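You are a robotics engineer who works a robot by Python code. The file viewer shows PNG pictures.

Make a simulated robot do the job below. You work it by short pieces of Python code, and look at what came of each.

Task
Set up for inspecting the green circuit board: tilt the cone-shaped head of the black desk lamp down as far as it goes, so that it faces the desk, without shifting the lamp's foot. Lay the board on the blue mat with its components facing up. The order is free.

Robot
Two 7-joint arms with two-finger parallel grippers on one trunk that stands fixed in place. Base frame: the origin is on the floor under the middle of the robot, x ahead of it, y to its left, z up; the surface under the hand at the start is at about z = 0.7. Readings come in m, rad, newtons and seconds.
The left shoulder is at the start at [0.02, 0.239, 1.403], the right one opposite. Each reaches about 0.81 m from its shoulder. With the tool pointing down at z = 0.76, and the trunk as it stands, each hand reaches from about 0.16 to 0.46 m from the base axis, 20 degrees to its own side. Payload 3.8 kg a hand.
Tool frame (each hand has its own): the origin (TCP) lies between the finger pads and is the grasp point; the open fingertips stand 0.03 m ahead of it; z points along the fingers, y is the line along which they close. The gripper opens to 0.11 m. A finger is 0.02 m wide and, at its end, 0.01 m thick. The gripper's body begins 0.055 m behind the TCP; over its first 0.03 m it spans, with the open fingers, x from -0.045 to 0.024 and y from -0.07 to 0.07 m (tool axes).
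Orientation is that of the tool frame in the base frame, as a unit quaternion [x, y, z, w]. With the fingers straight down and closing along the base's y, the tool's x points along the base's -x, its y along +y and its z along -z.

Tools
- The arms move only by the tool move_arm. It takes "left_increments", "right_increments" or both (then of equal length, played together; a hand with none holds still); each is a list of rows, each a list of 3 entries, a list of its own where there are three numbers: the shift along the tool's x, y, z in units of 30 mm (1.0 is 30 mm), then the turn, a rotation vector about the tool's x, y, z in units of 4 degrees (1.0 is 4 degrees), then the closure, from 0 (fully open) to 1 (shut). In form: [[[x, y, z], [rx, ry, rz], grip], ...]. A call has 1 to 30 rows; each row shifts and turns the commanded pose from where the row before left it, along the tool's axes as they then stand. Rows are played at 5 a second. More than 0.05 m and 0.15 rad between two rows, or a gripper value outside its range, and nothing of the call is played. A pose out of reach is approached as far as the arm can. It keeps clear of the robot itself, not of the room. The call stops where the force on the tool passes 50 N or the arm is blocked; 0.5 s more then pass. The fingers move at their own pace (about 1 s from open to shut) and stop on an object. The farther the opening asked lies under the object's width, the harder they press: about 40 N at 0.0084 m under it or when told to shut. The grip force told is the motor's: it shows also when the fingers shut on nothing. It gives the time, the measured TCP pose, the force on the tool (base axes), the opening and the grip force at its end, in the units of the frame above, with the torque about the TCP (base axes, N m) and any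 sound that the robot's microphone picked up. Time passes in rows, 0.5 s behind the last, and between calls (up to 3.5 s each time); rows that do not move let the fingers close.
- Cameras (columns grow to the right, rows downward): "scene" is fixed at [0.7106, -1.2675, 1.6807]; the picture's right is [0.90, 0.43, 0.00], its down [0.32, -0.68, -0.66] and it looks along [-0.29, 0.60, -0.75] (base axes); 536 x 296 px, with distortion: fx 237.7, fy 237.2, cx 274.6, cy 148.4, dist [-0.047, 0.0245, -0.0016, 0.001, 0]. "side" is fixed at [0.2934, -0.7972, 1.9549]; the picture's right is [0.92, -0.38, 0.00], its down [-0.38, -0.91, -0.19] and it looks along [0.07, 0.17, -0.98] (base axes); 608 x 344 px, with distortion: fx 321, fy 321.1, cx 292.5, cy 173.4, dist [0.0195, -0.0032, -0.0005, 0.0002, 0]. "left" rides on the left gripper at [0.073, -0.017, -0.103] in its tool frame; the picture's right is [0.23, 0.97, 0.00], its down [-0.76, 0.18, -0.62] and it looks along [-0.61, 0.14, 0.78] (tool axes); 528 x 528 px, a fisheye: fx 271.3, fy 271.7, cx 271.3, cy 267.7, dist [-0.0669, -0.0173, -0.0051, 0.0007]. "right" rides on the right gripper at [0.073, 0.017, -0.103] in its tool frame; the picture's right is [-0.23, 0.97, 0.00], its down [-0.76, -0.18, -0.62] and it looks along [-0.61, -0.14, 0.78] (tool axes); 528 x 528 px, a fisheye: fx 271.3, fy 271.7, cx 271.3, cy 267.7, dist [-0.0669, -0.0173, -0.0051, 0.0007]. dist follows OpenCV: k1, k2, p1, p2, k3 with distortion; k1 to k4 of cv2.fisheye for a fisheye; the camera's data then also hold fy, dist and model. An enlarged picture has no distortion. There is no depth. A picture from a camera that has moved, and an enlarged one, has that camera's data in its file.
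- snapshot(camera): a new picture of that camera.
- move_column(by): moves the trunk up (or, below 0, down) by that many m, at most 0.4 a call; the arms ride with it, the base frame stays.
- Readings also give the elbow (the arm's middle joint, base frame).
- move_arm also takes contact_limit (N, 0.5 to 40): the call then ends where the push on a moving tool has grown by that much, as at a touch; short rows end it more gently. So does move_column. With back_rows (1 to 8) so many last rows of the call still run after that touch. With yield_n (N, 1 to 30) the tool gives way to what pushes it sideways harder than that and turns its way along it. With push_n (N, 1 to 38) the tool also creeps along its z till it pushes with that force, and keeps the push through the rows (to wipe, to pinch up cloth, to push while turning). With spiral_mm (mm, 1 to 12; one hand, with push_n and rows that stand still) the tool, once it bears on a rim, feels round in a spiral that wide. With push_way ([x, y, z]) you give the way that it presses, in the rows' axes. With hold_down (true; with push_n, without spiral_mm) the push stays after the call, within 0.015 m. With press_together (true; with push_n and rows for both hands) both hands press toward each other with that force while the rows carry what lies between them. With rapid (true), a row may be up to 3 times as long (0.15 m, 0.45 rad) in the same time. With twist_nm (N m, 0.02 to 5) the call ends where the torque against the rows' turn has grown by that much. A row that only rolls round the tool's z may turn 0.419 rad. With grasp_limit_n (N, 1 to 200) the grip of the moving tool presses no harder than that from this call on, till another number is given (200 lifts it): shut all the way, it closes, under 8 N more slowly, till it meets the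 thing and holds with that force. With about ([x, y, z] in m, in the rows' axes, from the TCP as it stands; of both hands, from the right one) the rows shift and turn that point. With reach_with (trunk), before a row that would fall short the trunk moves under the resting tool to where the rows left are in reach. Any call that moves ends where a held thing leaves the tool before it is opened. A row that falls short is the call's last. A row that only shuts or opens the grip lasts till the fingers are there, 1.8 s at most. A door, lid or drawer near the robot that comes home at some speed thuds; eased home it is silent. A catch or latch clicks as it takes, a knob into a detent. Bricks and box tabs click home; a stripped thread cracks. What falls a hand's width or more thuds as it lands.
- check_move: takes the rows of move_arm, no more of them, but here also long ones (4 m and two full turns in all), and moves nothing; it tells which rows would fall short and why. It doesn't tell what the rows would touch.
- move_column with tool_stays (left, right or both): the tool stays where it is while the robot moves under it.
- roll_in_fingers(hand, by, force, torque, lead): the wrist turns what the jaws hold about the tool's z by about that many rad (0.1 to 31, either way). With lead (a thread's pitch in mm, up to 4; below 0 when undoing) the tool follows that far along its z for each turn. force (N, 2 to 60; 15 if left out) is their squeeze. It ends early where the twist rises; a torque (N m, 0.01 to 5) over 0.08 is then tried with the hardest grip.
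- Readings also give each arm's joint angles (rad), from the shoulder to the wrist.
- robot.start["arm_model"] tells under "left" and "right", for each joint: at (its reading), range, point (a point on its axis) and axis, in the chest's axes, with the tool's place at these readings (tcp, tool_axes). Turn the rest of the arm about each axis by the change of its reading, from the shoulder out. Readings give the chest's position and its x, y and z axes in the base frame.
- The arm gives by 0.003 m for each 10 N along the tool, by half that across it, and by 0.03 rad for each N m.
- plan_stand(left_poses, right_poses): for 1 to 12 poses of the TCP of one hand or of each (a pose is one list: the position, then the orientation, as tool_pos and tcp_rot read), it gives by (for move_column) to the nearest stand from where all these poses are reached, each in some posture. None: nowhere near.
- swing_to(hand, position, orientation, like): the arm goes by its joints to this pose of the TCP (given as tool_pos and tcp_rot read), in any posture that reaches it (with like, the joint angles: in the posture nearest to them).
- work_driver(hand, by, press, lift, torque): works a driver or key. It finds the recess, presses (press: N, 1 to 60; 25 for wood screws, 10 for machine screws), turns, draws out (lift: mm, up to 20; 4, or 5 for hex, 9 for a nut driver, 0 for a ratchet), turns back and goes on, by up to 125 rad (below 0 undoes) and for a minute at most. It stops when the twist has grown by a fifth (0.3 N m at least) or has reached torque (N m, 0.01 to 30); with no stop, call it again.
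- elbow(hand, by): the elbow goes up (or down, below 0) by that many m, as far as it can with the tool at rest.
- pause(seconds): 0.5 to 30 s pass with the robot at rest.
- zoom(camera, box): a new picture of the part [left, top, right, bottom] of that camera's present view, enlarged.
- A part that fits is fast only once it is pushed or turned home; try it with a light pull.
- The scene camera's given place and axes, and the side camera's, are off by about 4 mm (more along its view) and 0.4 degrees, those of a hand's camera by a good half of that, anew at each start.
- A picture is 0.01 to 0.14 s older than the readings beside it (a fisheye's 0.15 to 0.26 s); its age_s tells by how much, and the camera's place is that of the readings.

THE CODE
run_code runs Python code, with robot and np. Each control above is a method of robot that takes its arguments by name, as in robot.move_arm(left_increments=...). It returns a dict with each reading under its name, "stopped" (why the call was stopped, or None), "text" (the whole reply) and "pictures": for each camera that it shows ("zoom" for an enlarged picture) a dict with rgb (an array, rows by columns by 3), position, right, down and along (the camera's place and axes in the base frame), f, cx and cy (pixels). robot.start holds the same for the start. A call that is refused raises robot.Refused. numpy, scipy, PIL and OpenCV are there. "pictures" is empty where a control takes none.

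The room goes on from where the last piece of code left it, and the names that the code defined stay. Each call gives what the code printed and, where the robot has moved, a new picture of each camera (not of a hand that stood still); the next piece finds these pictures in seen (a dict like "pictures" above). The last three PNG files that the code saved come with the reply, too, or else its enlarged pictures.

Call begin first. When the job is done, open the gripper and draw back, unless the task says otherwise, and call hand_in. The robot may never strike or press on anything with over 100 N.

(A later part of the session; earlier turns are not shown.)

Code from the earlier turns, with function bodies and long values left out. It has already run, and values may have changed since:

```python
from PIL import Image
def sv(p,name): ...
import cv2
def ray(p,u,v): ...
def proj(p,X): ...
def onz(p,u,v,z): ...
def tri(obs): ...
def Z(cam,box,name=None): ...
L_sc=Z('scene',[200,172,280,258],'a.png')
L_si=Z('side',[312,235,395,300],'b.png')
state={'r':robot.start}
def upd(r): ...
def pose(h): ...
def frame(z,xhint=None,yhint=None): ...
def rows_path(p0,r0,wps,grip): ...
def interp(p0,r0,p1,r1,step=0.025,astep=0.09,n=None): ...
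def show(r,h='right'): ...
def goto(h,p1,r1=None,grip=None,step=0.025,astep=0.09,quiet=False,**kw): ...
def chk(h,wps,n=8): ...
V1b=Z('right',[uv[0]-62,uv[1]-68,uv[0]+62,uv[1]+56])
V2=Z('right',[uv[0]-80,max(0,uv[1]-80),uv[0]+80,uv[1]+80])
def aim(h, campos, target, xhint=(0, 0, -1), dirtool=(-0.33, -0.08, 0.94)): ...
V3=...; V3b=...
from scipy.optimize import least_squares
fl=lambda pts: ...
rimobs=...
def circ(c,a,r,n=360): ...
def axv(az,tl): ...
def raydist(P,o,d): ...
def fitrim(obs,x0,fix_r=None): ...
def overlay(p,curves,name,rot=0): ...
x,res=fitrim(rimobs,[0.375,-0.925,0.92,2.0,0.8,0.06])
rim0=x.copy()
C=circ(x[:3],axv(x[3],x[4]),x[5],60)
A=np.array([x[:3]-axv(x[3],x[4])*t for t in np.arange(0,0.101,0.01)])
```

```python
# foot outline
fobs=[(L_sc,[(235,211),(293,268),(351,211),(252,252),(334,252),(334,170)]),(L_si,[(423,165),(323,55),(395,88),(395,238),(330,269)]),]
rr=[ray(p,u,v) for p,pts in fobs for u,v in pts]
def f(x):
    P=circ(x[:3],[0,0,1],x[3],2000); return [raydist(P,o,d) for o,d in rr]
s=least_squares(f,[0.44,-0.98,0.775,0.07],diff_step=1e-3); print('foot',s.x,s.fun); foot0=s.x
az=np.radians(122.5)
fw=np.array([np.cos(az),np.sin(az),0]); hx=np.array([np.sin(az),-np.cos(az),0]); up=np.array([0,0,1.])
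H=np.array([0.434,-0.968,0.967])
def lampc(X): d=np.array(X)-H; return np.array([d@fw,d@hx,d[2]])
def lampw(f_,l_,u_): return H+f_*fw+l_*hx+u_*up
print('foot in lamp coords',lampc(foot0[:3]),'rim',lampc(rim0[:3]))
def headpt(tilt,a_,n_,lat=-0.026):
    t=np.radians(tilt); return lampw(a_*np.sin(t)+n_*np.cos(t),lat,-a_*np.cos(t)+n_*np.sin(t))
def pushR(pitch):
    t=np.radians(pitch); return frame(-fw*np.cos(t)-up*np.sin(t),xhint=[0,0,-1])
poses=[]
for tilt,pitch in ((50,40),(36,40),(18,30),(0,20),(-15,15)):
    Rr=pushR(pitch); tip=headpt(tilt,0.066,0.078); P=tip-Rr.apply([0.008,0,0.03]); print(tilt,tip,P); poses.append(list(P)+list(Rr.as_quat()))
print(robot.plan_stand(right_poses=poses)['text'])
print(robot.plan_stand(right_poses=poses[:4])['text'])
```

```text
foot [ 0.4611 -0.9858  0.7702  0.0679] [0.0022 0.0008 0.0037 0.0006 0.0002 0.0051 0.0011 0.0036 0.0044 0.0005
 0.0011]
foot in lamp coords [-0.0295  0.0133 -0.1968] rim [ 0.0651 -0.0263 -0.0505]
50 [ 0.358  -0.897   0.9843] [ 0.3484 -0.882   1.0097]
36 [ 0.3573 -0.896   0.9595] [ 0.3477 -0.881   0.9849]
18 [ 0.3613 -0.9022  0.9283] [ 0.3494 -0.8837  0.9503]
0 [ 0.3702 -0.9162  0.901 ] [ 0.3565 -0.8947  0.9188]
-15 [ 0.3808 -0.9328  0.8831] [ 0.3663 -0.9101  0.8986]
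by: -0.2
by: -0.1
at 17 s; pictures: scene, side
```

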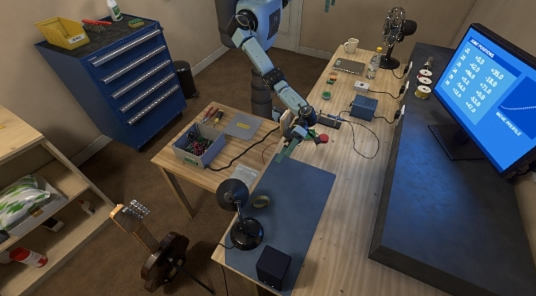

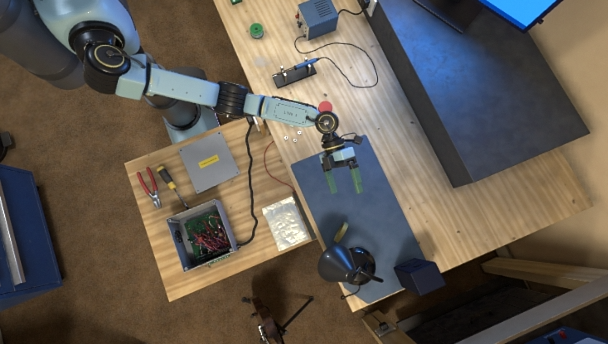

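```python
Rp=pushR(35)
pre=headpt(36,0.066,0.078)-Rp.apply([0.0,0,0.03+0.10]); print(pre)
mid=np.array([0.36,-0.72,1.05])
Rm=frame([0.3,-0.85,-0.45],xhint=[0,0,-1])
c=chk('right',[(mid,Rm),(pre,Rp)],n=6)
if 'every row' in c['text']:
    r=goto('right',mid,Rm,grip=1.0)
    r=goto('right',pre,Rp)
    r=upd(robot.move_column(by=-0.14,tool_stays='right')); show(r,'right'); show(r,'left')
```

```text
[ 0.3001 -0.8062  1.034 ]
every row is in reach
stop: None | t 20.4 pos [ 0.3613 -0.7222  1.0506] rot [ 0.492  0.694 -0.301  0.431] F [0.2, -0.2, -0.2] M [0.01, -0.01, 0.04] w 0.0 gf 28.0 elbow [0.177, -0.3676, 0.9473] q [0.482, 0.339, 0.833, 1.784, -0.4, -1.248, 0.166] chest [0.0001, 0.0, 1.2029]
   > right joints allow a turn about the tool's z of: [6.283, -4.538]
stop: None | t 21.8 pos [ 0.2998 -0.8047  1.0329] rot [ 0.427  0.777 -0.223  0.405] F [0.2, 0.0, -0.6] M [0.02, 0.01, 0.0] w 0.0 gf 28.1 elbow [0.1293, -0.443, 0.9772] q [0.393, 0.597, 1.066, 1.564, 0.08, -1.312, -0.176] chest [-0.0002, -0.0012, 1.2026]
   > right joints allow a turn about the tool's z of: [6.283, -3.84]
stop: None | t 24.5 pos [ 0.3003 -0.8062  1.0327] rot [ 0.428  0.777 -0.224  0.405] F [0.1, -0.6, -0.3] M [0.02, 0.01, 0.0] w 0.0 gf 28.2 elbow [0.1472, -0.4966, 0.9111] q [0.609, 0.85, 0.883, 1.552, 0.077, -1.595, -0.115] chest [0.001, 0.0003, 1.0625]
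stop: None | t 24.5 pos [0.3591 0.1801 1.1113] rot [0. 1. 0. 0.] F [0.1, 0.6, -0.1] M [-0.02, -0.03, -0.01] w 0.1102 gf 0.2 elbow [0.2312, 0.4353, 1.2112] q [2.19, 0.742, -1.581, 1.859, -1.005, 1.82, -1.953] chest [0.001, 0.0003, 1.0625]
at 24 s; pictures: scene, right, left, side
```

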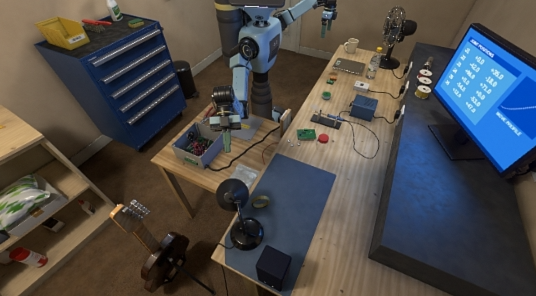

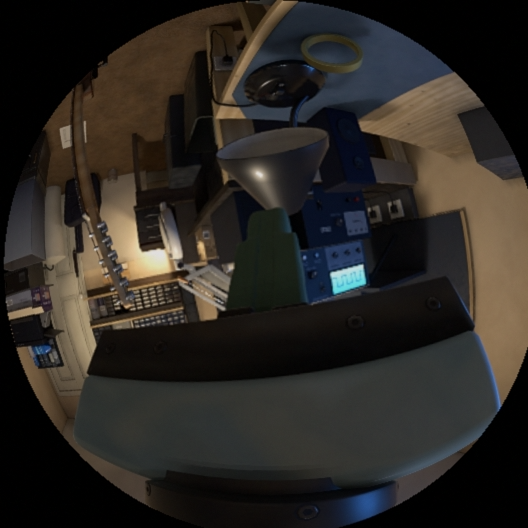

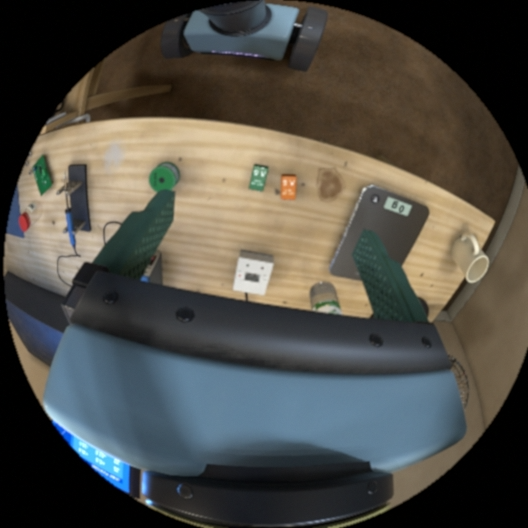

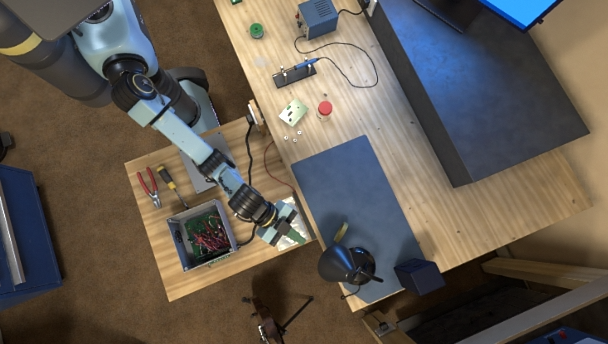

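```python
def pushpose(tilt,pitch,a_=0.066,n_=0.078):
    Rr=pushR(pitch); tip=headpt(tilt,a_,n_); return tip-Rr.apply([0.008,0,0.03]),Rr
c=chk('right',[pushpose(t,pt) for t,pt in ((50,35),(36,35),(18,30),(0,20),(-15,12),(-25,10))],n=3)
p=robot.snapshot(camera='right')['pictures']['right']
V4=Z('right',[200,40,360,215])
C=circ(rim0[:3],axv(rim0[3],rim0[4]),rim0[5],60)
A=np.array([headpt(36,a_,0.024+0.06-(0.081-a_)*0.45) for a_ in np.arange(0.0,0.082,0.01)])
overlay(V4,[(C,(255,0,0)),(A,(0,255,0)),(circ(foot0[:3],[0,0,1],foot0[3],60),(255,255,0))],'a.png',2)
BOX_SC=[218,208,276,258]; BOX_SI=[318,236,392,294]
F_sc0=Z('scene',BOX_SC,'b.png'); F_si0=Z('side',BOX_SI,'c.png')
```

```text
every row is in reach
at 24 s; pictures: scene, side, a.png, b.png, c.png
```

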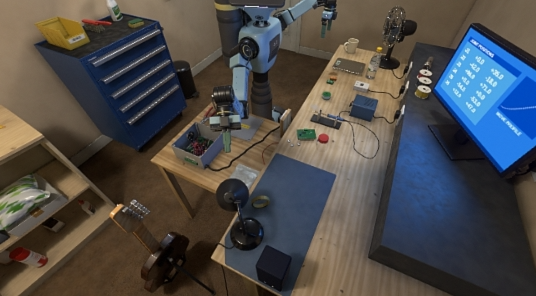

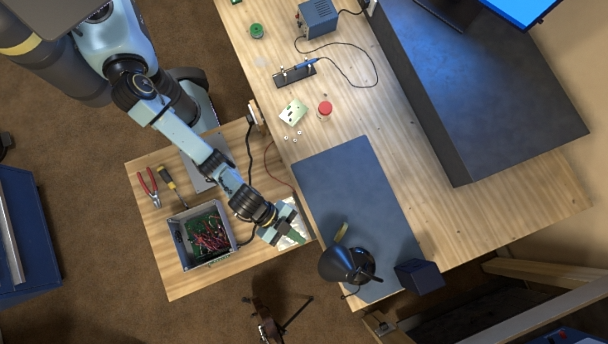

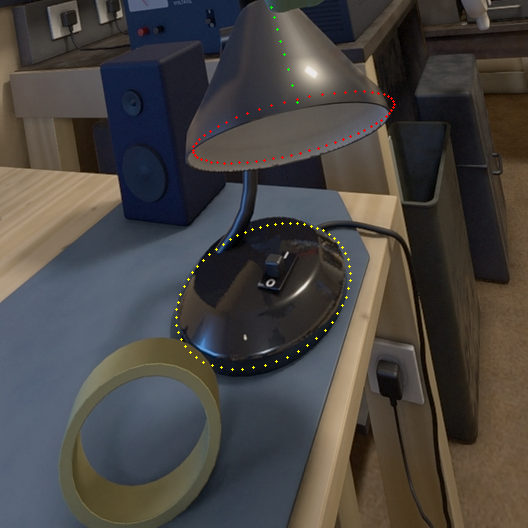

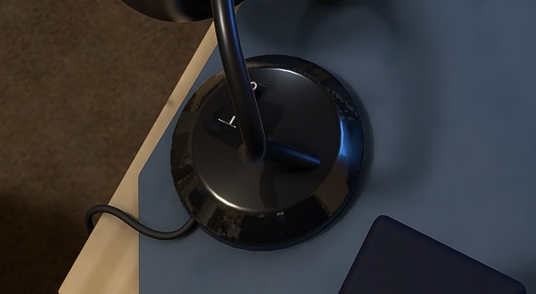

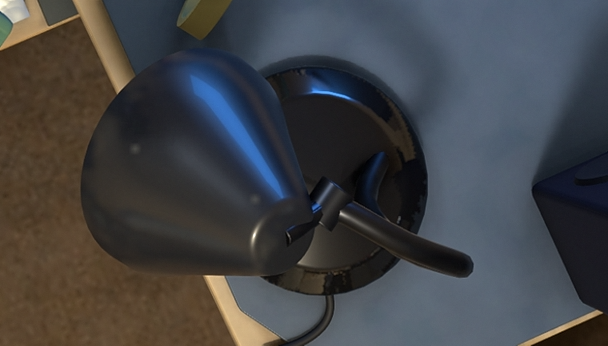

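```python
o4=(V4,fl([(187,159),(200,143),(230,126),(270,112),(310,104),(350,101),(380,103),(392,112),(380,130),(340,149),(290,163),(240,171),(200,171)]))
for obs in ([o4,rimobs[1]],[o4,rimobs[1],rimobs[0]],[o4]+rimobs):
    x,res=fitrim(obs,list(rim0)); print(x,np.degrees(x[3:5]),np.sqrt((res**2).mean()),lampc(x[:3]))
r=upd(robot.pause(seconds=1.5)); show(r)
print(r['text'])
```

```text
[ 0.3784 -0.9238  0.9124  2.091   0.6471  0.0613] [119.8062  37.0736] 0.0005322055608438245 [ 0.0671 -0.0231 -0.0546]
[ 0.3749 -0.9219  0.9168  2.0991  0.6257  0.0618] [120.267   35.8526] 0.002846904813842296 [ 0.0706 -0.0251 -0.0502]
[ 0.3774 -0.9265  0.9144  2.0966  0.6352  0.0612] [120.1275  36.3941] 0.0027032517867954494 [ 0.0654 -0.0254 -0.0526]
stop: None | t 26.0 pos [ 0.3001 -0.8059  1.0332] rot [ 0.428  0.777 -0.224  0.405] F [-0.1, 1.0, -0.3] M [0.02, 0.01, -0.04] w 0.0 gf 27.8 elbow [0.1455, -0.4974, 0.9116] q [0.607, 0.848, 0.885, 1.552, 0.077, -1.593, -0.115] chest [0.001, 0.0004, 1.0625]
time: 26.0
left_tool_pos: [0.3596, 0.1802, 1.1109]
left_tcp_rot: [-0.001, 1.0, 0.0, 0.0]
left_force: [-0.2, -0.6, 0.0]
left_mean force: [-0.12, -0.05, 0.33]
left_moment: [-0.01, 0.07, -0.03]
left_grip_width: 0.1102
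left_gripper_force: 0.1
left_joint angles: [2.19, 0.742, -1.581, 1.861, -1.005, 1.82, -1.953]
left_elbow: [0.2312, 0.4353, 1.2112]
right_tool_pos: [0.3001, -0.8059, 1.0332]
right_tcp_rot: [0.428, 0.777, -0.224, 0.405]
right_force: [-0.1, 1.0, -0.3]
right_mean force: [0.16, -0.02, -0.01]
right_moment: [0.02, 0.01, -0.04]
right_grip_width: 0.0
right_gripper_force: 27.8
right_joint angles: [0.607, 0.848, 0.885, 1.552, 0.077, -1.593, -0.115]
right_elbow: [0.1455, -0.4974, 0.9116]
trunk travel left (down, up): [-0.159, 0.411]
chest position: [0.001, 0.0004, 1.0625]
chest axes: [[1.0, 0.0, 0.0], [0.0, 1.0, 0.0], [0.0, 0.0, 1.0]]
at 26 s; pictures: scene, side
```

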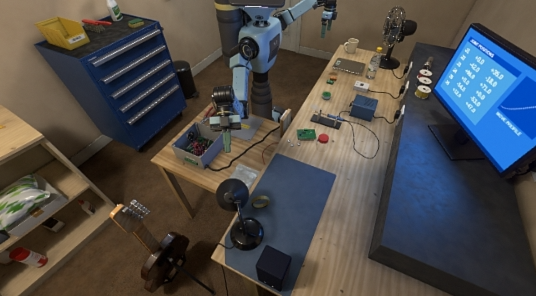

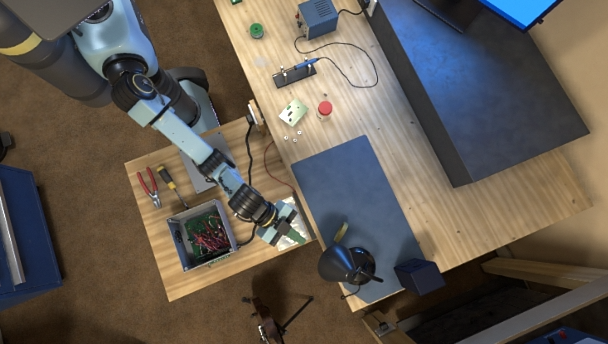

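```python
H=np.array([0.435,-0.966,0.964]); az=np.radians(121.5)
fw=np.array([np.cos(az),np.sin(az),0]); hx=np.array([np.sin(az),-np.cos(az),0])
def pitch_of(t): return float(np.interp(t,[-25,0,36,60],[10,20,35,35]))
def PP(t): return pushpose(t,pitch_of(t))
P,Rr=PP(50)
r=goto('right',P,Rr,step=0.01,contact_limit=3)
p=robot.snapshot(camera='right')['pictures']['right']
V5=Z('right',[150,60,400,310])
A=np.array([headpt(36,a_,0.024+0.06-(0.081-a_)*0.45) for a_ in np.arange(0.0,0.082,0.01)])
overlay(V5,[(A,(0,255,0)),([headpt(50,0.066,0.078)],(255,0,0))],'a.png',2)
z=Z('side',[300,225,370,290]); overlay(z,[(A,(0,255,0)),([headpt(50,0.066,0.078)],(255,0,0))],'b.png');
```

```text
stop: None | t 29.9 pos [ 0.3501 -0.8759  1.0054] rot [ 0.43   0.776 -0.224  0.404] F [-0.9, -0.8, 0.1] M [0.02, -0.03, 0.03] w 0.0 gf 28.1 elbow [0.159, -0.5141, 0.9584] q [0.791, 0.956, 0.7, 1.059, 0.073, -1.257, -0.096] chest [0.001, 0.0004, 1.0625]
   > right joints allow a turn about the tool's z of: [4.014, -3.491]
at 30 s; pictures: scene, right, side, a.png, b.png
```

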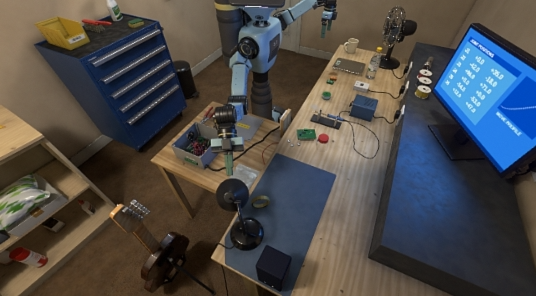

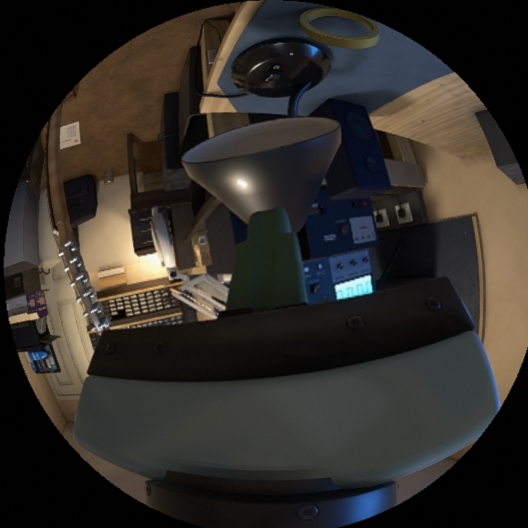

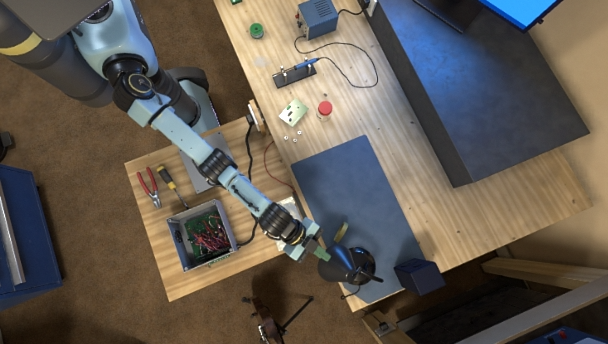

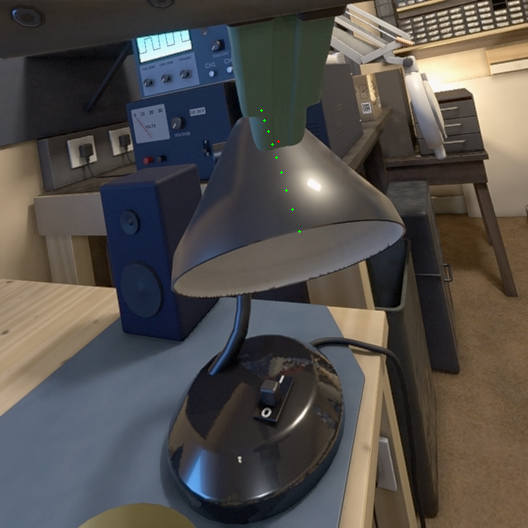

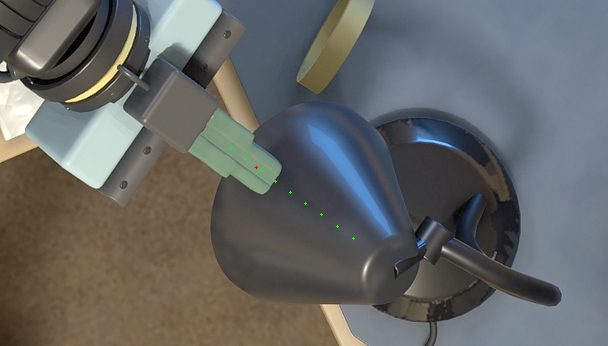

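```python
def curt():
    p,r=pose('right'); tip=p+r.apply([0.008,0,0.03]); c=lampc(tip)
    return np.degrees(np.arctan2(c[2],c[0])-np.arctan2(-0.066,0.078)), np.hypot(c[0],c[2]), c[1]
def arc(t1,dpr=0.7,limit=2.5,still=4):
    t0=curt()[0]; n=int(np.ceil(abs(t1-t0)/dpr)); assert n+still<=30
    w=[PP(t) for t in np.linspace(t0,t1,n+1)]
    rows=rows_path(w[0][0],w[0][1],w[1:],1.0)+[[[0,0,0],[0,0,0],1.0]]*still
    kw={'contact_limit':limit} if limit else {}
    r=upd(robot.move_arm(right_increments=rows,**kw))
    mf=r.get('right_mean force')
    if mf is None:
        st=r['stopped']; print('stopped:',st,r['right_force']); r=upd(robot.pause(seconds=1.0)); mf=r['right_mean force']
    mf=np.array(mf); t=curt()
    print('tilt par %.1f rad %.4f lat %.4f'%t,'meanF(fw,lat,up)',np.array([mf@fw,mf@hx,mf[2]]),'|F| %.2f'%np.linalg.norm(mf),'stop',r['stopped'])
    for l in r['text'].split('\n'):
        if not l.startswith(('left_','right_','time','chest','trunk travel','right joints')): print('   >',l)
    return r
print(curt())
r=arc(40,dpr=0.8,limit=2.0)
r=arc(32,dpr=0.5,limit=2.0)
def footcheck(name='b.png'):
    z=Z('scene',BOX_SC); a=F_sc0['rgb']; b=z['rgb']
    g0=cv2.cvtColor(a,cv2.COLOR_RGB2GRAY).astype(np.float32); g1=cv2.cvtColor(b,cv2.COLOR_RGB2GRAY).astype(np.float32)
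    out=[]
    for (x0,y0,x1,y1) in ((165,170,300,262),(290,90,375,230),(205,70,275,135),(350,205,440,280)):
        m=cv2.matchTemplate(g1[y0-12:y1+12,x0-12:x1+12],g0[y0:y1,x0:x1],cv2.TM_CCOEFF_NORMED); _,mx,_,loc=cv2.minMaxLoc(m); out.append((loc[0]-12,loc[1]-12,round(mx,2)))
    print('foot px shifts (0.75 mm/px; last = speaker ref)',out)
    return z
z=footcheck(); z=Z('scene',[200,160,280,258],'b.png')
```

```text
(np.float64(50.12667838614719), np.float64(0.1027197259327254), np.float64(-0.025139014635788486))
tilt par 39.6 rad 0.1029 lat -0.0256 meanF(fw,lat,up) [-0.0022 -0.1304  0.08  ] |F| 0.15 stop None
stopped: stopped in row 11 (right hand): the force on the tool changed by as much as was asked; the commanded pose now lies on the row's line, as far along as the tool got [0.3, -0.7, 0.6]
tilt par 35.5 rad 0.1017 lat -0.0265 meanF(fw,lat,up) [-0.0836  0.1364  0.16  ] |F| 0.23 stop None
foot px shifts (0.75 mm/px; last = speaker ref) [(0, 0, 1.0), (0, 0, 1.0), (0, 0, 1.0), (0, 0, 1.0)]
at 37 s; pictures: scene, right, side, b.png
```

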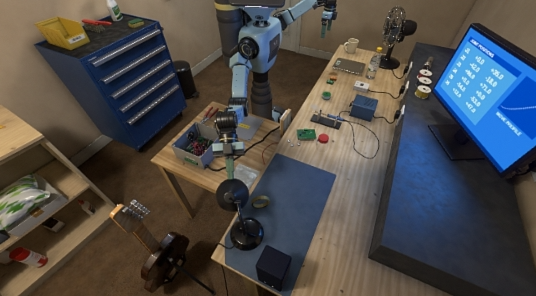

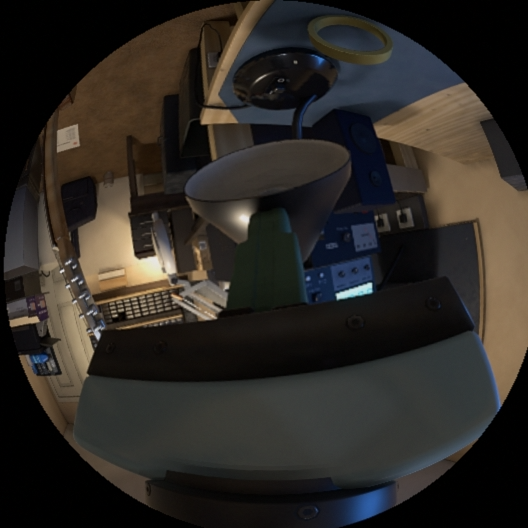

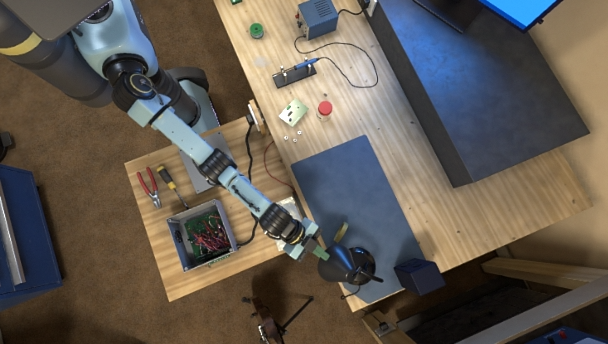

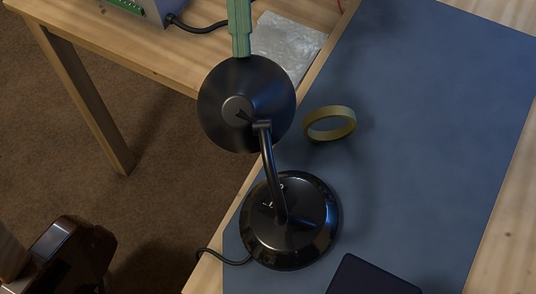

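```python
r=arc(32.0,dpr=0.35,limit=5.0,still=5)
z=footcheck(); z=Z('scene',[200,160,280,258],'b.png')
```

```text
tilt par 32.3 rad 0.1028 lat -0.0263 meanF(fw,lat,up) [1.7258 0.1311 1.81  ] |F| 2.50 stop None
foot px shifts (0.75 mm/px; last = speaker ref) [(0, 0, 1.0), (0, 0, 1.0), (0, 0, 0.98), (0, 0, 1.0)]
at 41 s; pictures: scene, right, side, b.png
```

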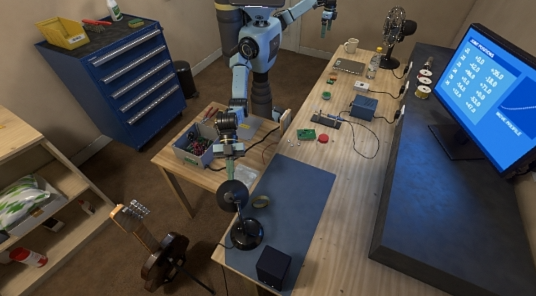

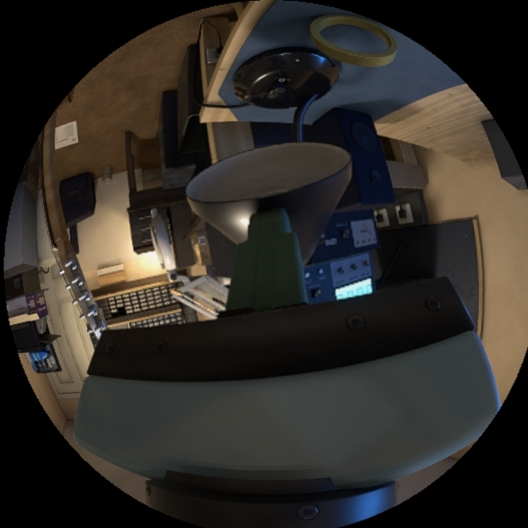

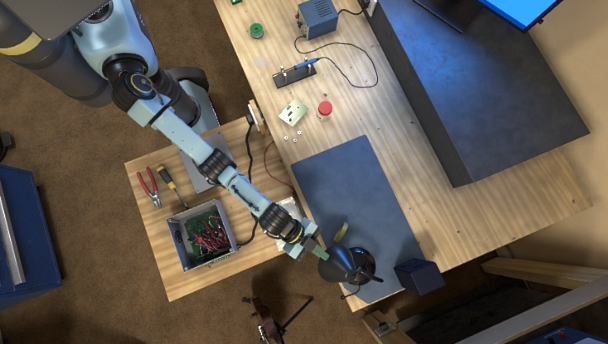

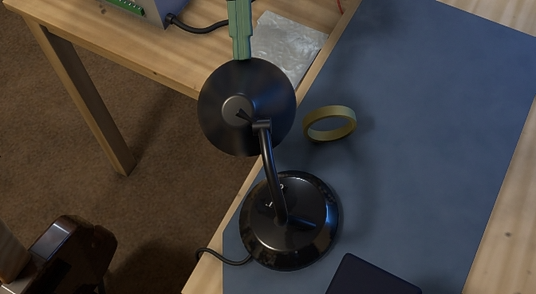

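```python
BOX_N=[212,184,262,226]
N0=L_sc
def neckcheck():
    z=Z('scene',[200,172,280,258]); g0=cv2.cvtColor(N0['rgb'],cv2.COLOR_RGB2GRAY).astype(np.float32); g1=cv2.cvtColor(z['rgb'],cv2.COLOR_RGB2GRAY).astype(np.float32)
    out=[]
    for (x0,y0,x1,y1) in ((255,97,274,125),(235,215,350,275)):
        m=cv2.matchTemplate(g1[y0-8:y1+8,x0-8:x1+8],g0[y0:y1,x0:x1],cv2.TM_CCOEFF_NORMED); _,mx,_,loc=cv2.minMaxLoc(m); out.append((loc[0]-8,loc[1]-8,round(mx,2)))
    print('  hinge/foot px',out); return out,z
def steps(n,d=3.0,fmax=4.0):
    for i in range(n):
        t=curt()[0]
        r=arc(t-d,dpr=0.3,limit=2.5,still=5)
        o,z=neckcheck()
        F=np.linalg.norm(r['right_mean force'])
        if F>fmax or curt()[0]>t-d+1.0 or any(abs(a)>0 or abs(b)>0 for a,b,_ in o): break
    sv(z,'b.png')
steps(4)
```

```text
stopped: stopped in row 11 (right hand): the force on the tool changed by as much as was asked; the commanded pose now lies on the row's line, as far along as the tool got [-0.2, 0.3, 0.3]
tilt par 29.5 rad 0.1031 lat -0.0275 meanF(fw,lat,up) [0.3468 0.1422 0.01  ] |F| 0.37 stop None
  hinge/foot px [(0, 0, 0.98), (0, 0, 0.99)]
stopped: stopped in row 5 (right hand): the force on the tool changed by as much as was asked; the commanded pose now lies on the row's line, as far along as the tool got [-0.8, 1.4, 1.0]
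tilt par 28.8 rad 0.1038 lat -0.0281 meanF(fw,lat,up) [ 1.5457 -0.2256  1.12  ] |F| 1.92 stop None
  hinge/foot px [(0, 0, 0.98), (0, 0, 0.99)]
at 47 s; pictures: scene, right, side, b.png
```

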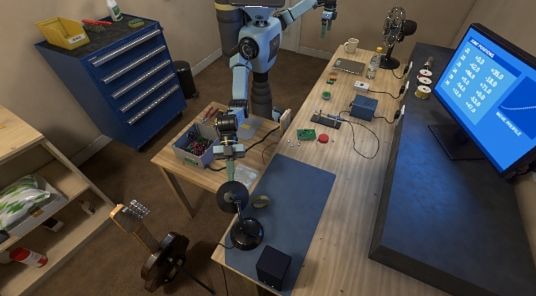

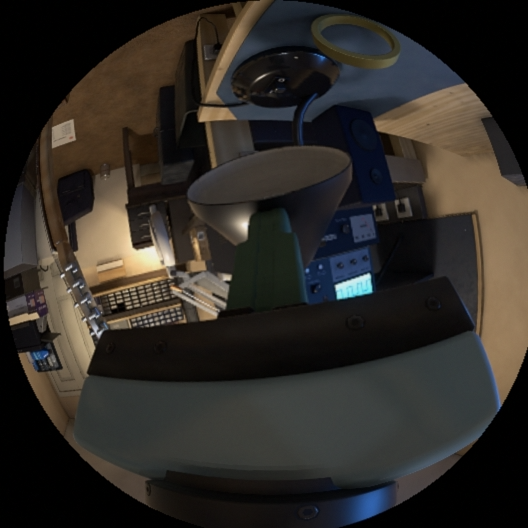

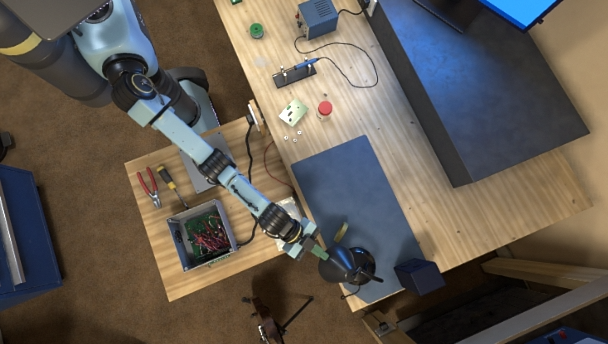

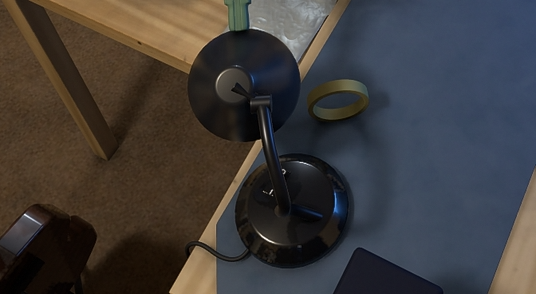

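```python
def lastF(): return float(np.linalg.norm(state['r'].get('right_mean force',state['r']['right_force'])))
def headsil(z):
    # lowest dark edge of the head in the scene zoom, along a column left of the neck
    g=z['rgb'].astype(float); col=g[100:160,228:236].mean(1); return 100+int(np.argmax(np.diff(col[:,0]-col[:,2])))
print('before',headsil(L_sc),headsil(neckcheck()[1]))
r=arc(curt()[0]-2.0,dpr=0.25,limit=max(2.5,5.0-lastF()),still=5)
o,z=neckcheck(); print(headsil(z)); sv(z,'b.png')
```

```text
hinge/foot px [(0, 0, 0.98), (0, 0, 0.99)]
before 132 140
tilt par 27.3 rad 0.1026 lat -0.0267 meanF(fw,lat,up) [1.1508 0.1891 1.45  ] |F| 1.86 stop None
  hinge/foot px [(0, 0, 0.97), (0, 0, 0.99)]
142
at 50 s; pictures: scene, side, b.png
```

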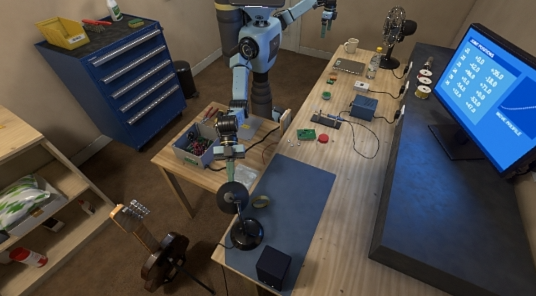

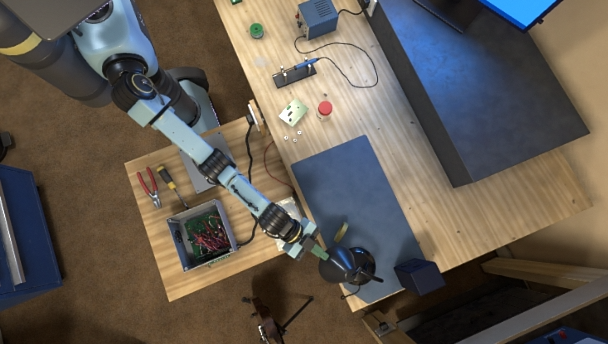

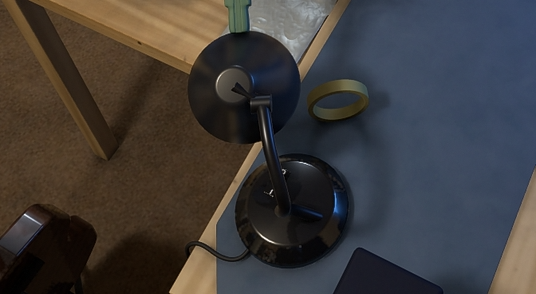

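```python
def steps(n,d=2.5,fmax=3.6):
    for i in range(n):
        t=curt()[0]
        r=arc(t-d,dpr=0.28,limit=max(3.0,5.0-lastF()),still=5)
        o,z=neckcheck(); print('   sil',headsil(z))
        F=np.linalg.norm(r['right_mean force'])
        if F>fmax or curt()[0]>t-d+1.0 or any(abs(a)>0 or abs(b)>0 for a,b,_ in o): break
    sv(z,'b.png')
steps(5)
```

```text
tilt par 25.1 rad 0.1034 lat -0.0266 meanF(fw,lat,up) [1.917  0.4124 1.12  ] |F| 2.26 stop None
  hinge/foot px [(0, 0, 0.96), (0, 0, 0.98)]
   sil 145
tilt par 22.8 rad 0.1044 lat -0.0247 meanF(fw,lat,up) [ 1.9489 -0.0607  0.96  ] |F| 2.17 stop None
  hinge/foot px [(0, 1, 0.95), (0, 0, 0.98)]
   sil 148
at 56 s; pictures: scene, right, side, b.png
```

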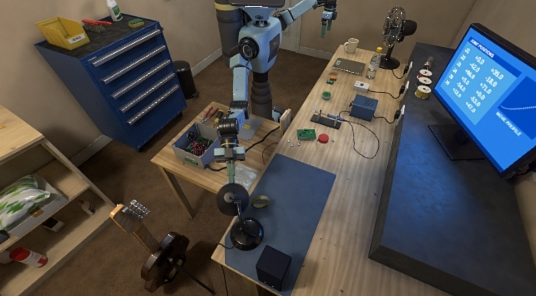

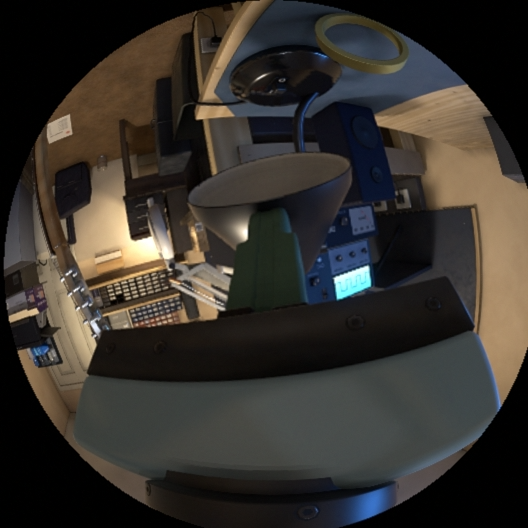

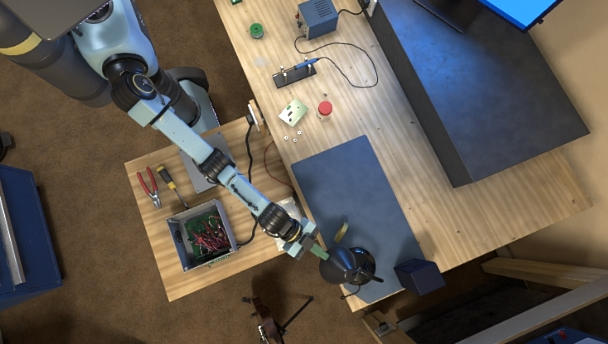

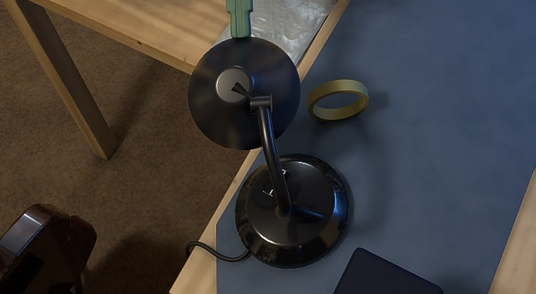

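```python
def sub(g0,g1,box,m_=8):
    x0,y0,x1,y1=box
    m=cv2.matchTemplate(g1[y0-m_:y1+m_,x0-m_:x1+m_],g0[y0:y1,x0:x1],cv2.TM_CCOEFF_NORMED); _,mx,_,(i,j)=cv2.minMaxLoc(m)
    dx=dy=0
    if 0<i<2*m_ and 0<j<2*m_:
        dx=0.5*(m[j,i-1]-m[j,i+1])/(m[j,i-1]-2*m[j,i]+m[j,i+1]); dy=0.5*(m[j-1,i]-m[j+1,i])/(m[j-1,i]-2*m[j,i]+m[j+1,i])
    return (round(float(i-m_+dx),2),round(float(j-m_+dy),2),round(mx,2))
gr=lambda p: cv2.cvtColor(p['rgb'],cv2.COLOR_RGB2GRAY).astype(np.float32)
def neckcheck():
    z=Z('scene',[200,172,280,258]); out=[sub(gr(N0),gr(z),b) for b in ((255,97,274,125),(235,215,350,275))]
    zs=Z('side',BOX_SI); out+= [sub(gr(F_si0),gr(zs),b) for b in ((425,235,485,290),(365,75,435,215))]
    print('  scene hinge/foot (1 mm/px), side neck/foot (0.55 mm/px)',out); return out,z
o,z=neckcheck()
zs=Z('side',BOX_SI,'c.png')
```

```text
scene hinge/foot (1 mm/px), side neck/foot (0.55 mm/px) [(0.01, 0.58, 0.95), (-0.33, 0.36, 0.97), (0.56, 0.35, 1.0), (0.68, 0.69, 0.99)]
at 56 s; pictures: c.png
```

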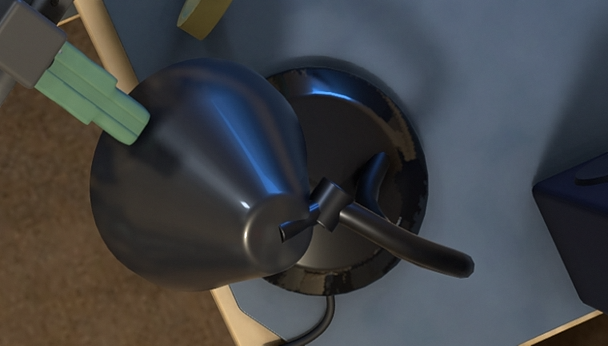

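```python
def arc(t1,dpr=0.7,limit=2.5,still=4,drad=0.0):
    t0,rad0,lat0=curt(); n=int(np.ceil(abs(t1-t0)/dpr)); assert n+still<=30
    w=[]
    for k,t in enumerate(np.linspace(t0,t1,n+1)):
        s=1+drad*k/n/0.1022; w.append(pushpose(t,pitch_of(t),0.066*s,0.078*s))
    rows=rows_path(w[0][0],w[0][1],w[1:],1.0)+[[[0,0,0],[0,0,0],1.0]]*still
    kw={'contact_limit':limit} if limit else {}
    r=upd(robot.move_arm(right_increments=rows,**kw))
    mf=r.get('right_mean force')
    if mf is None:
        st=r['stopped']; print('stopped:',st,r['right_force']); r=upd(robot.pause(seconds=0.6)); mf=r['right_mean force']
    mf=np.array(mf); t=curt()
    print('tilt par %.1f rad %.4f lat %.4f'%t,'meanF(fw,lat,up)',np.array([mf@fw,mf@hx,mf[2]]),'|F| %.2f'%np.linalg.norm(mf),'stop',r['stopped'])
    for l in r['text'].split('\n'):
        if not l.startswith(('left_','right_','time','chest','trunk travel','right joints')): print('   >',l)
    return r
def steps(n,d=3.0,fmax=3.6,drad=0.0007):
    global o
    for i in range(n):
        t=curt()[0]; o0=o
        r=arc(t-d,dpr=0.35,limit=max(3.0,5.0-lastF()),still=3,drad=drad)
        o,z=neckcheck(); print('   sil',headsil(z))
        F=np.linalg.norm(r['right_mean force'])
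        mv=max(np.hypot(a[0]-b[0],a[1]-b[1]) for a,b in zip(o[2:],o0[2:]))
        if F>fmax or curt()[0]>t-d+1.0 or mv>0.9: break
    sv(z,'b.png')
steps(3)
```

```text
tilt par 19.9 rad 0.1043 lat -0.0251 meanF(fw,lat,up) [1.9076 0.3128 1.15  ] |F| 2.25 stop None
  scene hinge/foot (1 mm/px), side neck/foot (0.55 mm/px) [(-0.02, 0.72, 0.93), (-0.41, 0.44, 0.97), (0.62, 0.39, 1.0), (0.75, 0.74, 0.99)]
   sil 152
tilt par 16.8 rad 0.1040 lat -0.0257 meanF(fw,lat,up) [ 1.772 -0.04   1.47 ] |F| 2.30 stop None
  scene hinge/foot (1 mm/px), side neck/foot (0.55 mm/px) [(-0.04, 0.81, 0.92), (0.4, 0.52, 0.97), (0.66, 0.45, 0.99), (0.79, 0.77, 1.0)]
   sil 156
tilt par 13.9 rad 0.1045 lat -0.0267 meanF(fw,lat,up) [2.3664 0.0427 1.52  ] |F| 2.81 stop None
  scene hinge/foot (1 mm/px), side neck/foot (0.55 mm/px) [(-0.07, 0.89, 0.91), (0.33, 0.63, 0.97), (0.69, 0.49, 0.99), (0.84, 0.84, 1.0)]
   sil 158
at 63 s; pictures: scene, right, side, b.png
```

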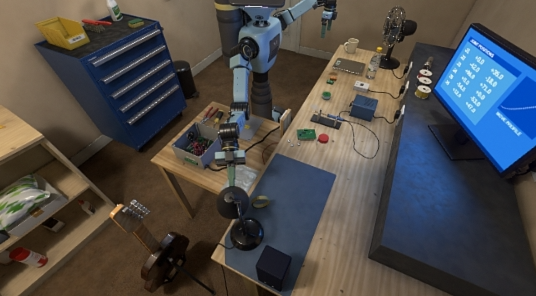

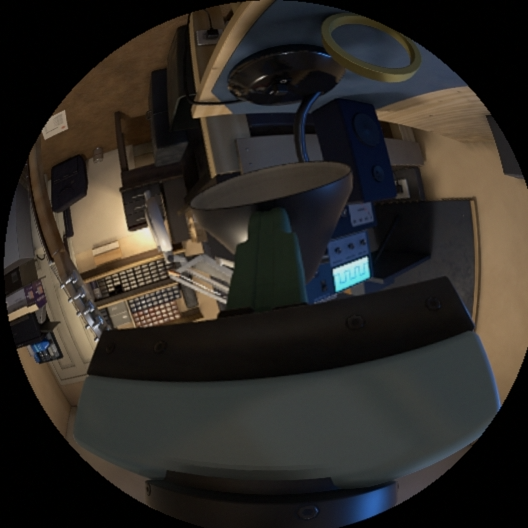

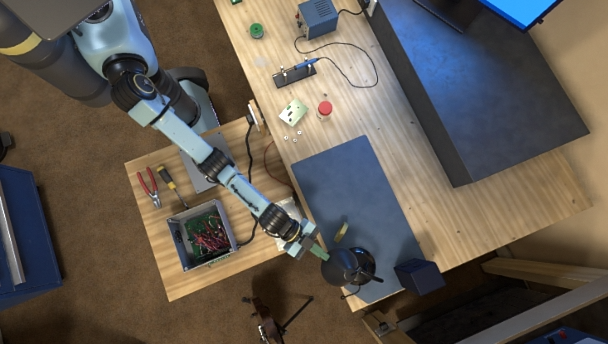

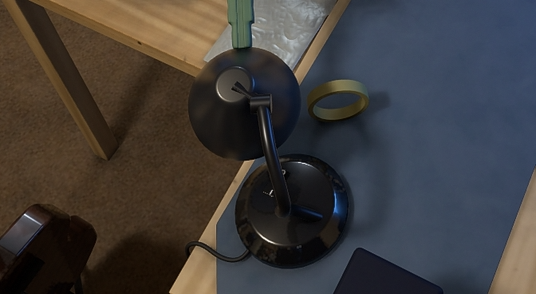

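```python
steps(4,d=2.5,fmax=3.8)
```

```text
tilt par 11.8 rad 0.1055 lat -0.0271 meanF(fw,lat,up) [1.8067 0.6498 1.58  ] |F| 2.49 stop None
  scene hinge/foot (1 mm/px), side neck/foot (0.55 mm/px) [(-0.1, 0.97, 0.91), (0.26, 0.7, 0.98), (1.47, 0.55, 0.99), (0.88, 0.86, 1.0)]
   sil 155
tilt par 8.8 rad 0.1064 lat -0.0260 meanF(fw,lat,up) [ 1.6502 -0.0326  1.34  ] |F| 2.13 stop None
  scene hinge/foot (1 mm/px), side neck/foot (0.55 mm/px) [(-0.11, 1.0, 0.92), (0.21, 0.75, 0.98), (1.51, 0.84, 0.99), (0.92, 0.89, 1.0)]
   sil 158
tilt par 6.6 rad 0.1078 lat -0.0263 meanF(fw,lat,up) [ 1.4906 -0.9396  1.31  ] |F| 2.20 stop None
  scene hinge/foot (1 mm/px), side neck/foot (0.55 mm/px) [(-0.11, 1.05, 0.92), (0.17, 0.79, 0.99), (1.53, 0.86, 0.99), (0.96, 0.89, 1.0)]
   sil 158
tilt par 4.2 rad 0.1074 lat -0.0260 meanF(fw,lat,up) [1.5542 0.1432 1.26  ] |F| 2.01 stop None
  scene hinge/foot (1 mm/px), side neck/foot (0.55 mm/px) [(-0.14, 1.14, 0.93), (0.11, 0.84, 0.99), (1.58, 0.92, 1.0), (0.99, 0.94, 1.0)]
   sil 142
at 73 s; pictures: scene, right, side, b.png
```

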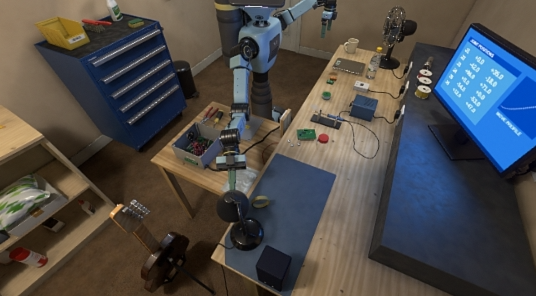

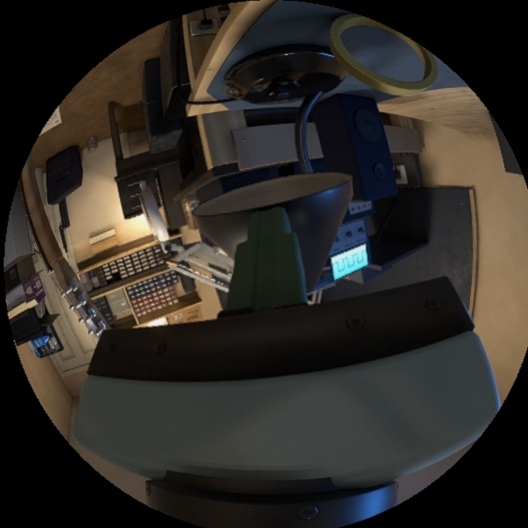

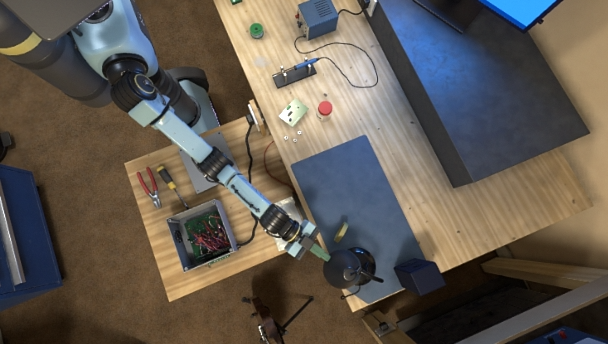

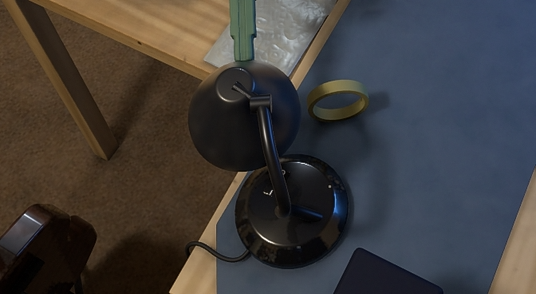

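```python
steps(4,d=2.2,fmax=3.6,drad=0.0002)
```

```text
tilt par 2.3 rad 0.1087 lat -0.0261 meanF(fw,lat,up) [5.0466 0.8173 3.98  ] |F| 6.48 stop stopped in row 9 (right hand): the force on the tool changed by as much as was asked; the commanded pose now lies on the row's line, as far along as the tool got
   > stopped in row 9 (right hand): the force on the tool changed by as much as was asked; the commanded pose now lies on the row's line, as far along as the tool got
  scene hinge/foot (1 mm/px), side neck/foot (0.55 mm/px) [(-0.18, 1.22, 0.92), (0.06, 0.89, 0.99), (1.61, 0.96, 1.0), (1.02, 0.99, 1.0)]
   sil 111
at 75 s; pictures: scene, right, side, b.png
```

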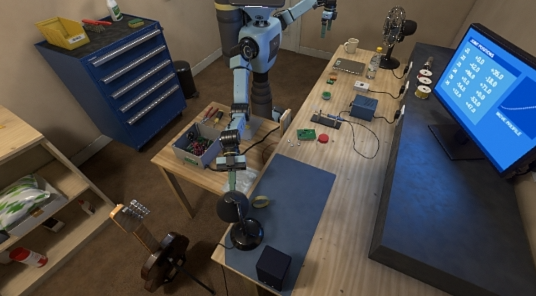

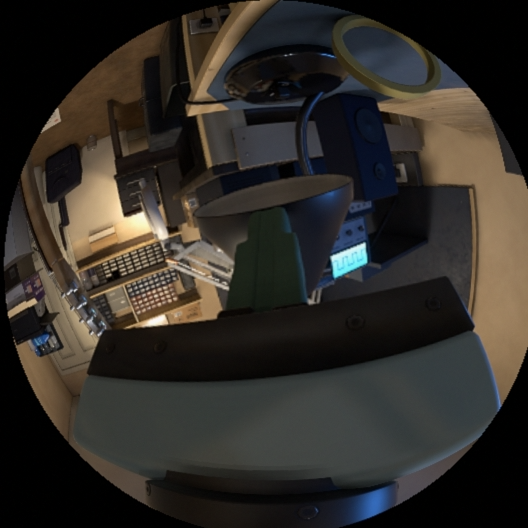

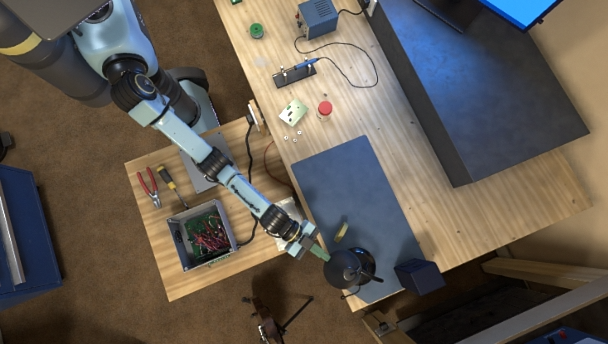

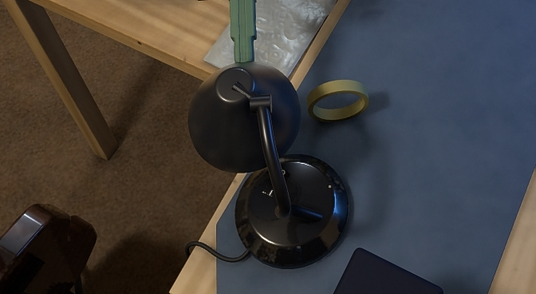

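```python
BOX_H=[208,178,262,228]
Hs0=Z('scene',BOX_H)
r=arc(6.5,dpr=0.7,limit=None,still=3)
Hs1=Z('scene',BOX_H,'a.png'); o,z=neckcheck()
r=arc(1.5,dpr=0.25,limit=4.5,still=3)
Hs2=Z('scene',BOX_H,'b.png')
r=arc(8.0,dpr=0.7,limit=None,still=3)
Hs3=Z('scene',BOX_H); o,z=neckcheck()
bx=(185,160,255,225)
print('head lower edge shifts', [sub(gr(Hs0),gr(h),bx) for h in (Hs1,Hs2,Hs3)])
```

```text
tilt par 6.5 rad 0.1083 lat -0.0274 meanF(fw,lat,up) [-0.0822 -0.1911 -0.31  ] |F| 0.37 stop None
  scene hinge/foot (1 mm/px), side neck/foot (0.55 mm/px) [(-0.18, 1.22, 0.92), (0.04, 0.9, 0.99), (1.62, 0.95, 1.0), (1.03, 1.0, 1.0)]
tilt par 2.4 rad 0.1083 lat -0.0276 meanF(fw,lat,up) [2.1868 0.3549 1.82  ] |F| 2.87 stop None
tilt par 6.2 rad 0.1094 lat -0.0269 meanF(fw,lat,up) [-0.3584 -0.0085 -0.13  ] |F| 0.38 stop None
  scene hinge/foot (1 mm/px), side neck/foot (0.55 mm/px) [(-0.2, 1.26, 0.91), (0.02, 0.94, 0.99), (1.67, 0.97, 1.0), (1.06, 1.03, 1.0)]
head lower edge shifts [(0.07, -0.16, 0.89), (-0.05, 0.16, 0.89), (0.06, 0.11, 0.9)]
at 85 s; pictures: scene, right, side, a.png, b.png
```

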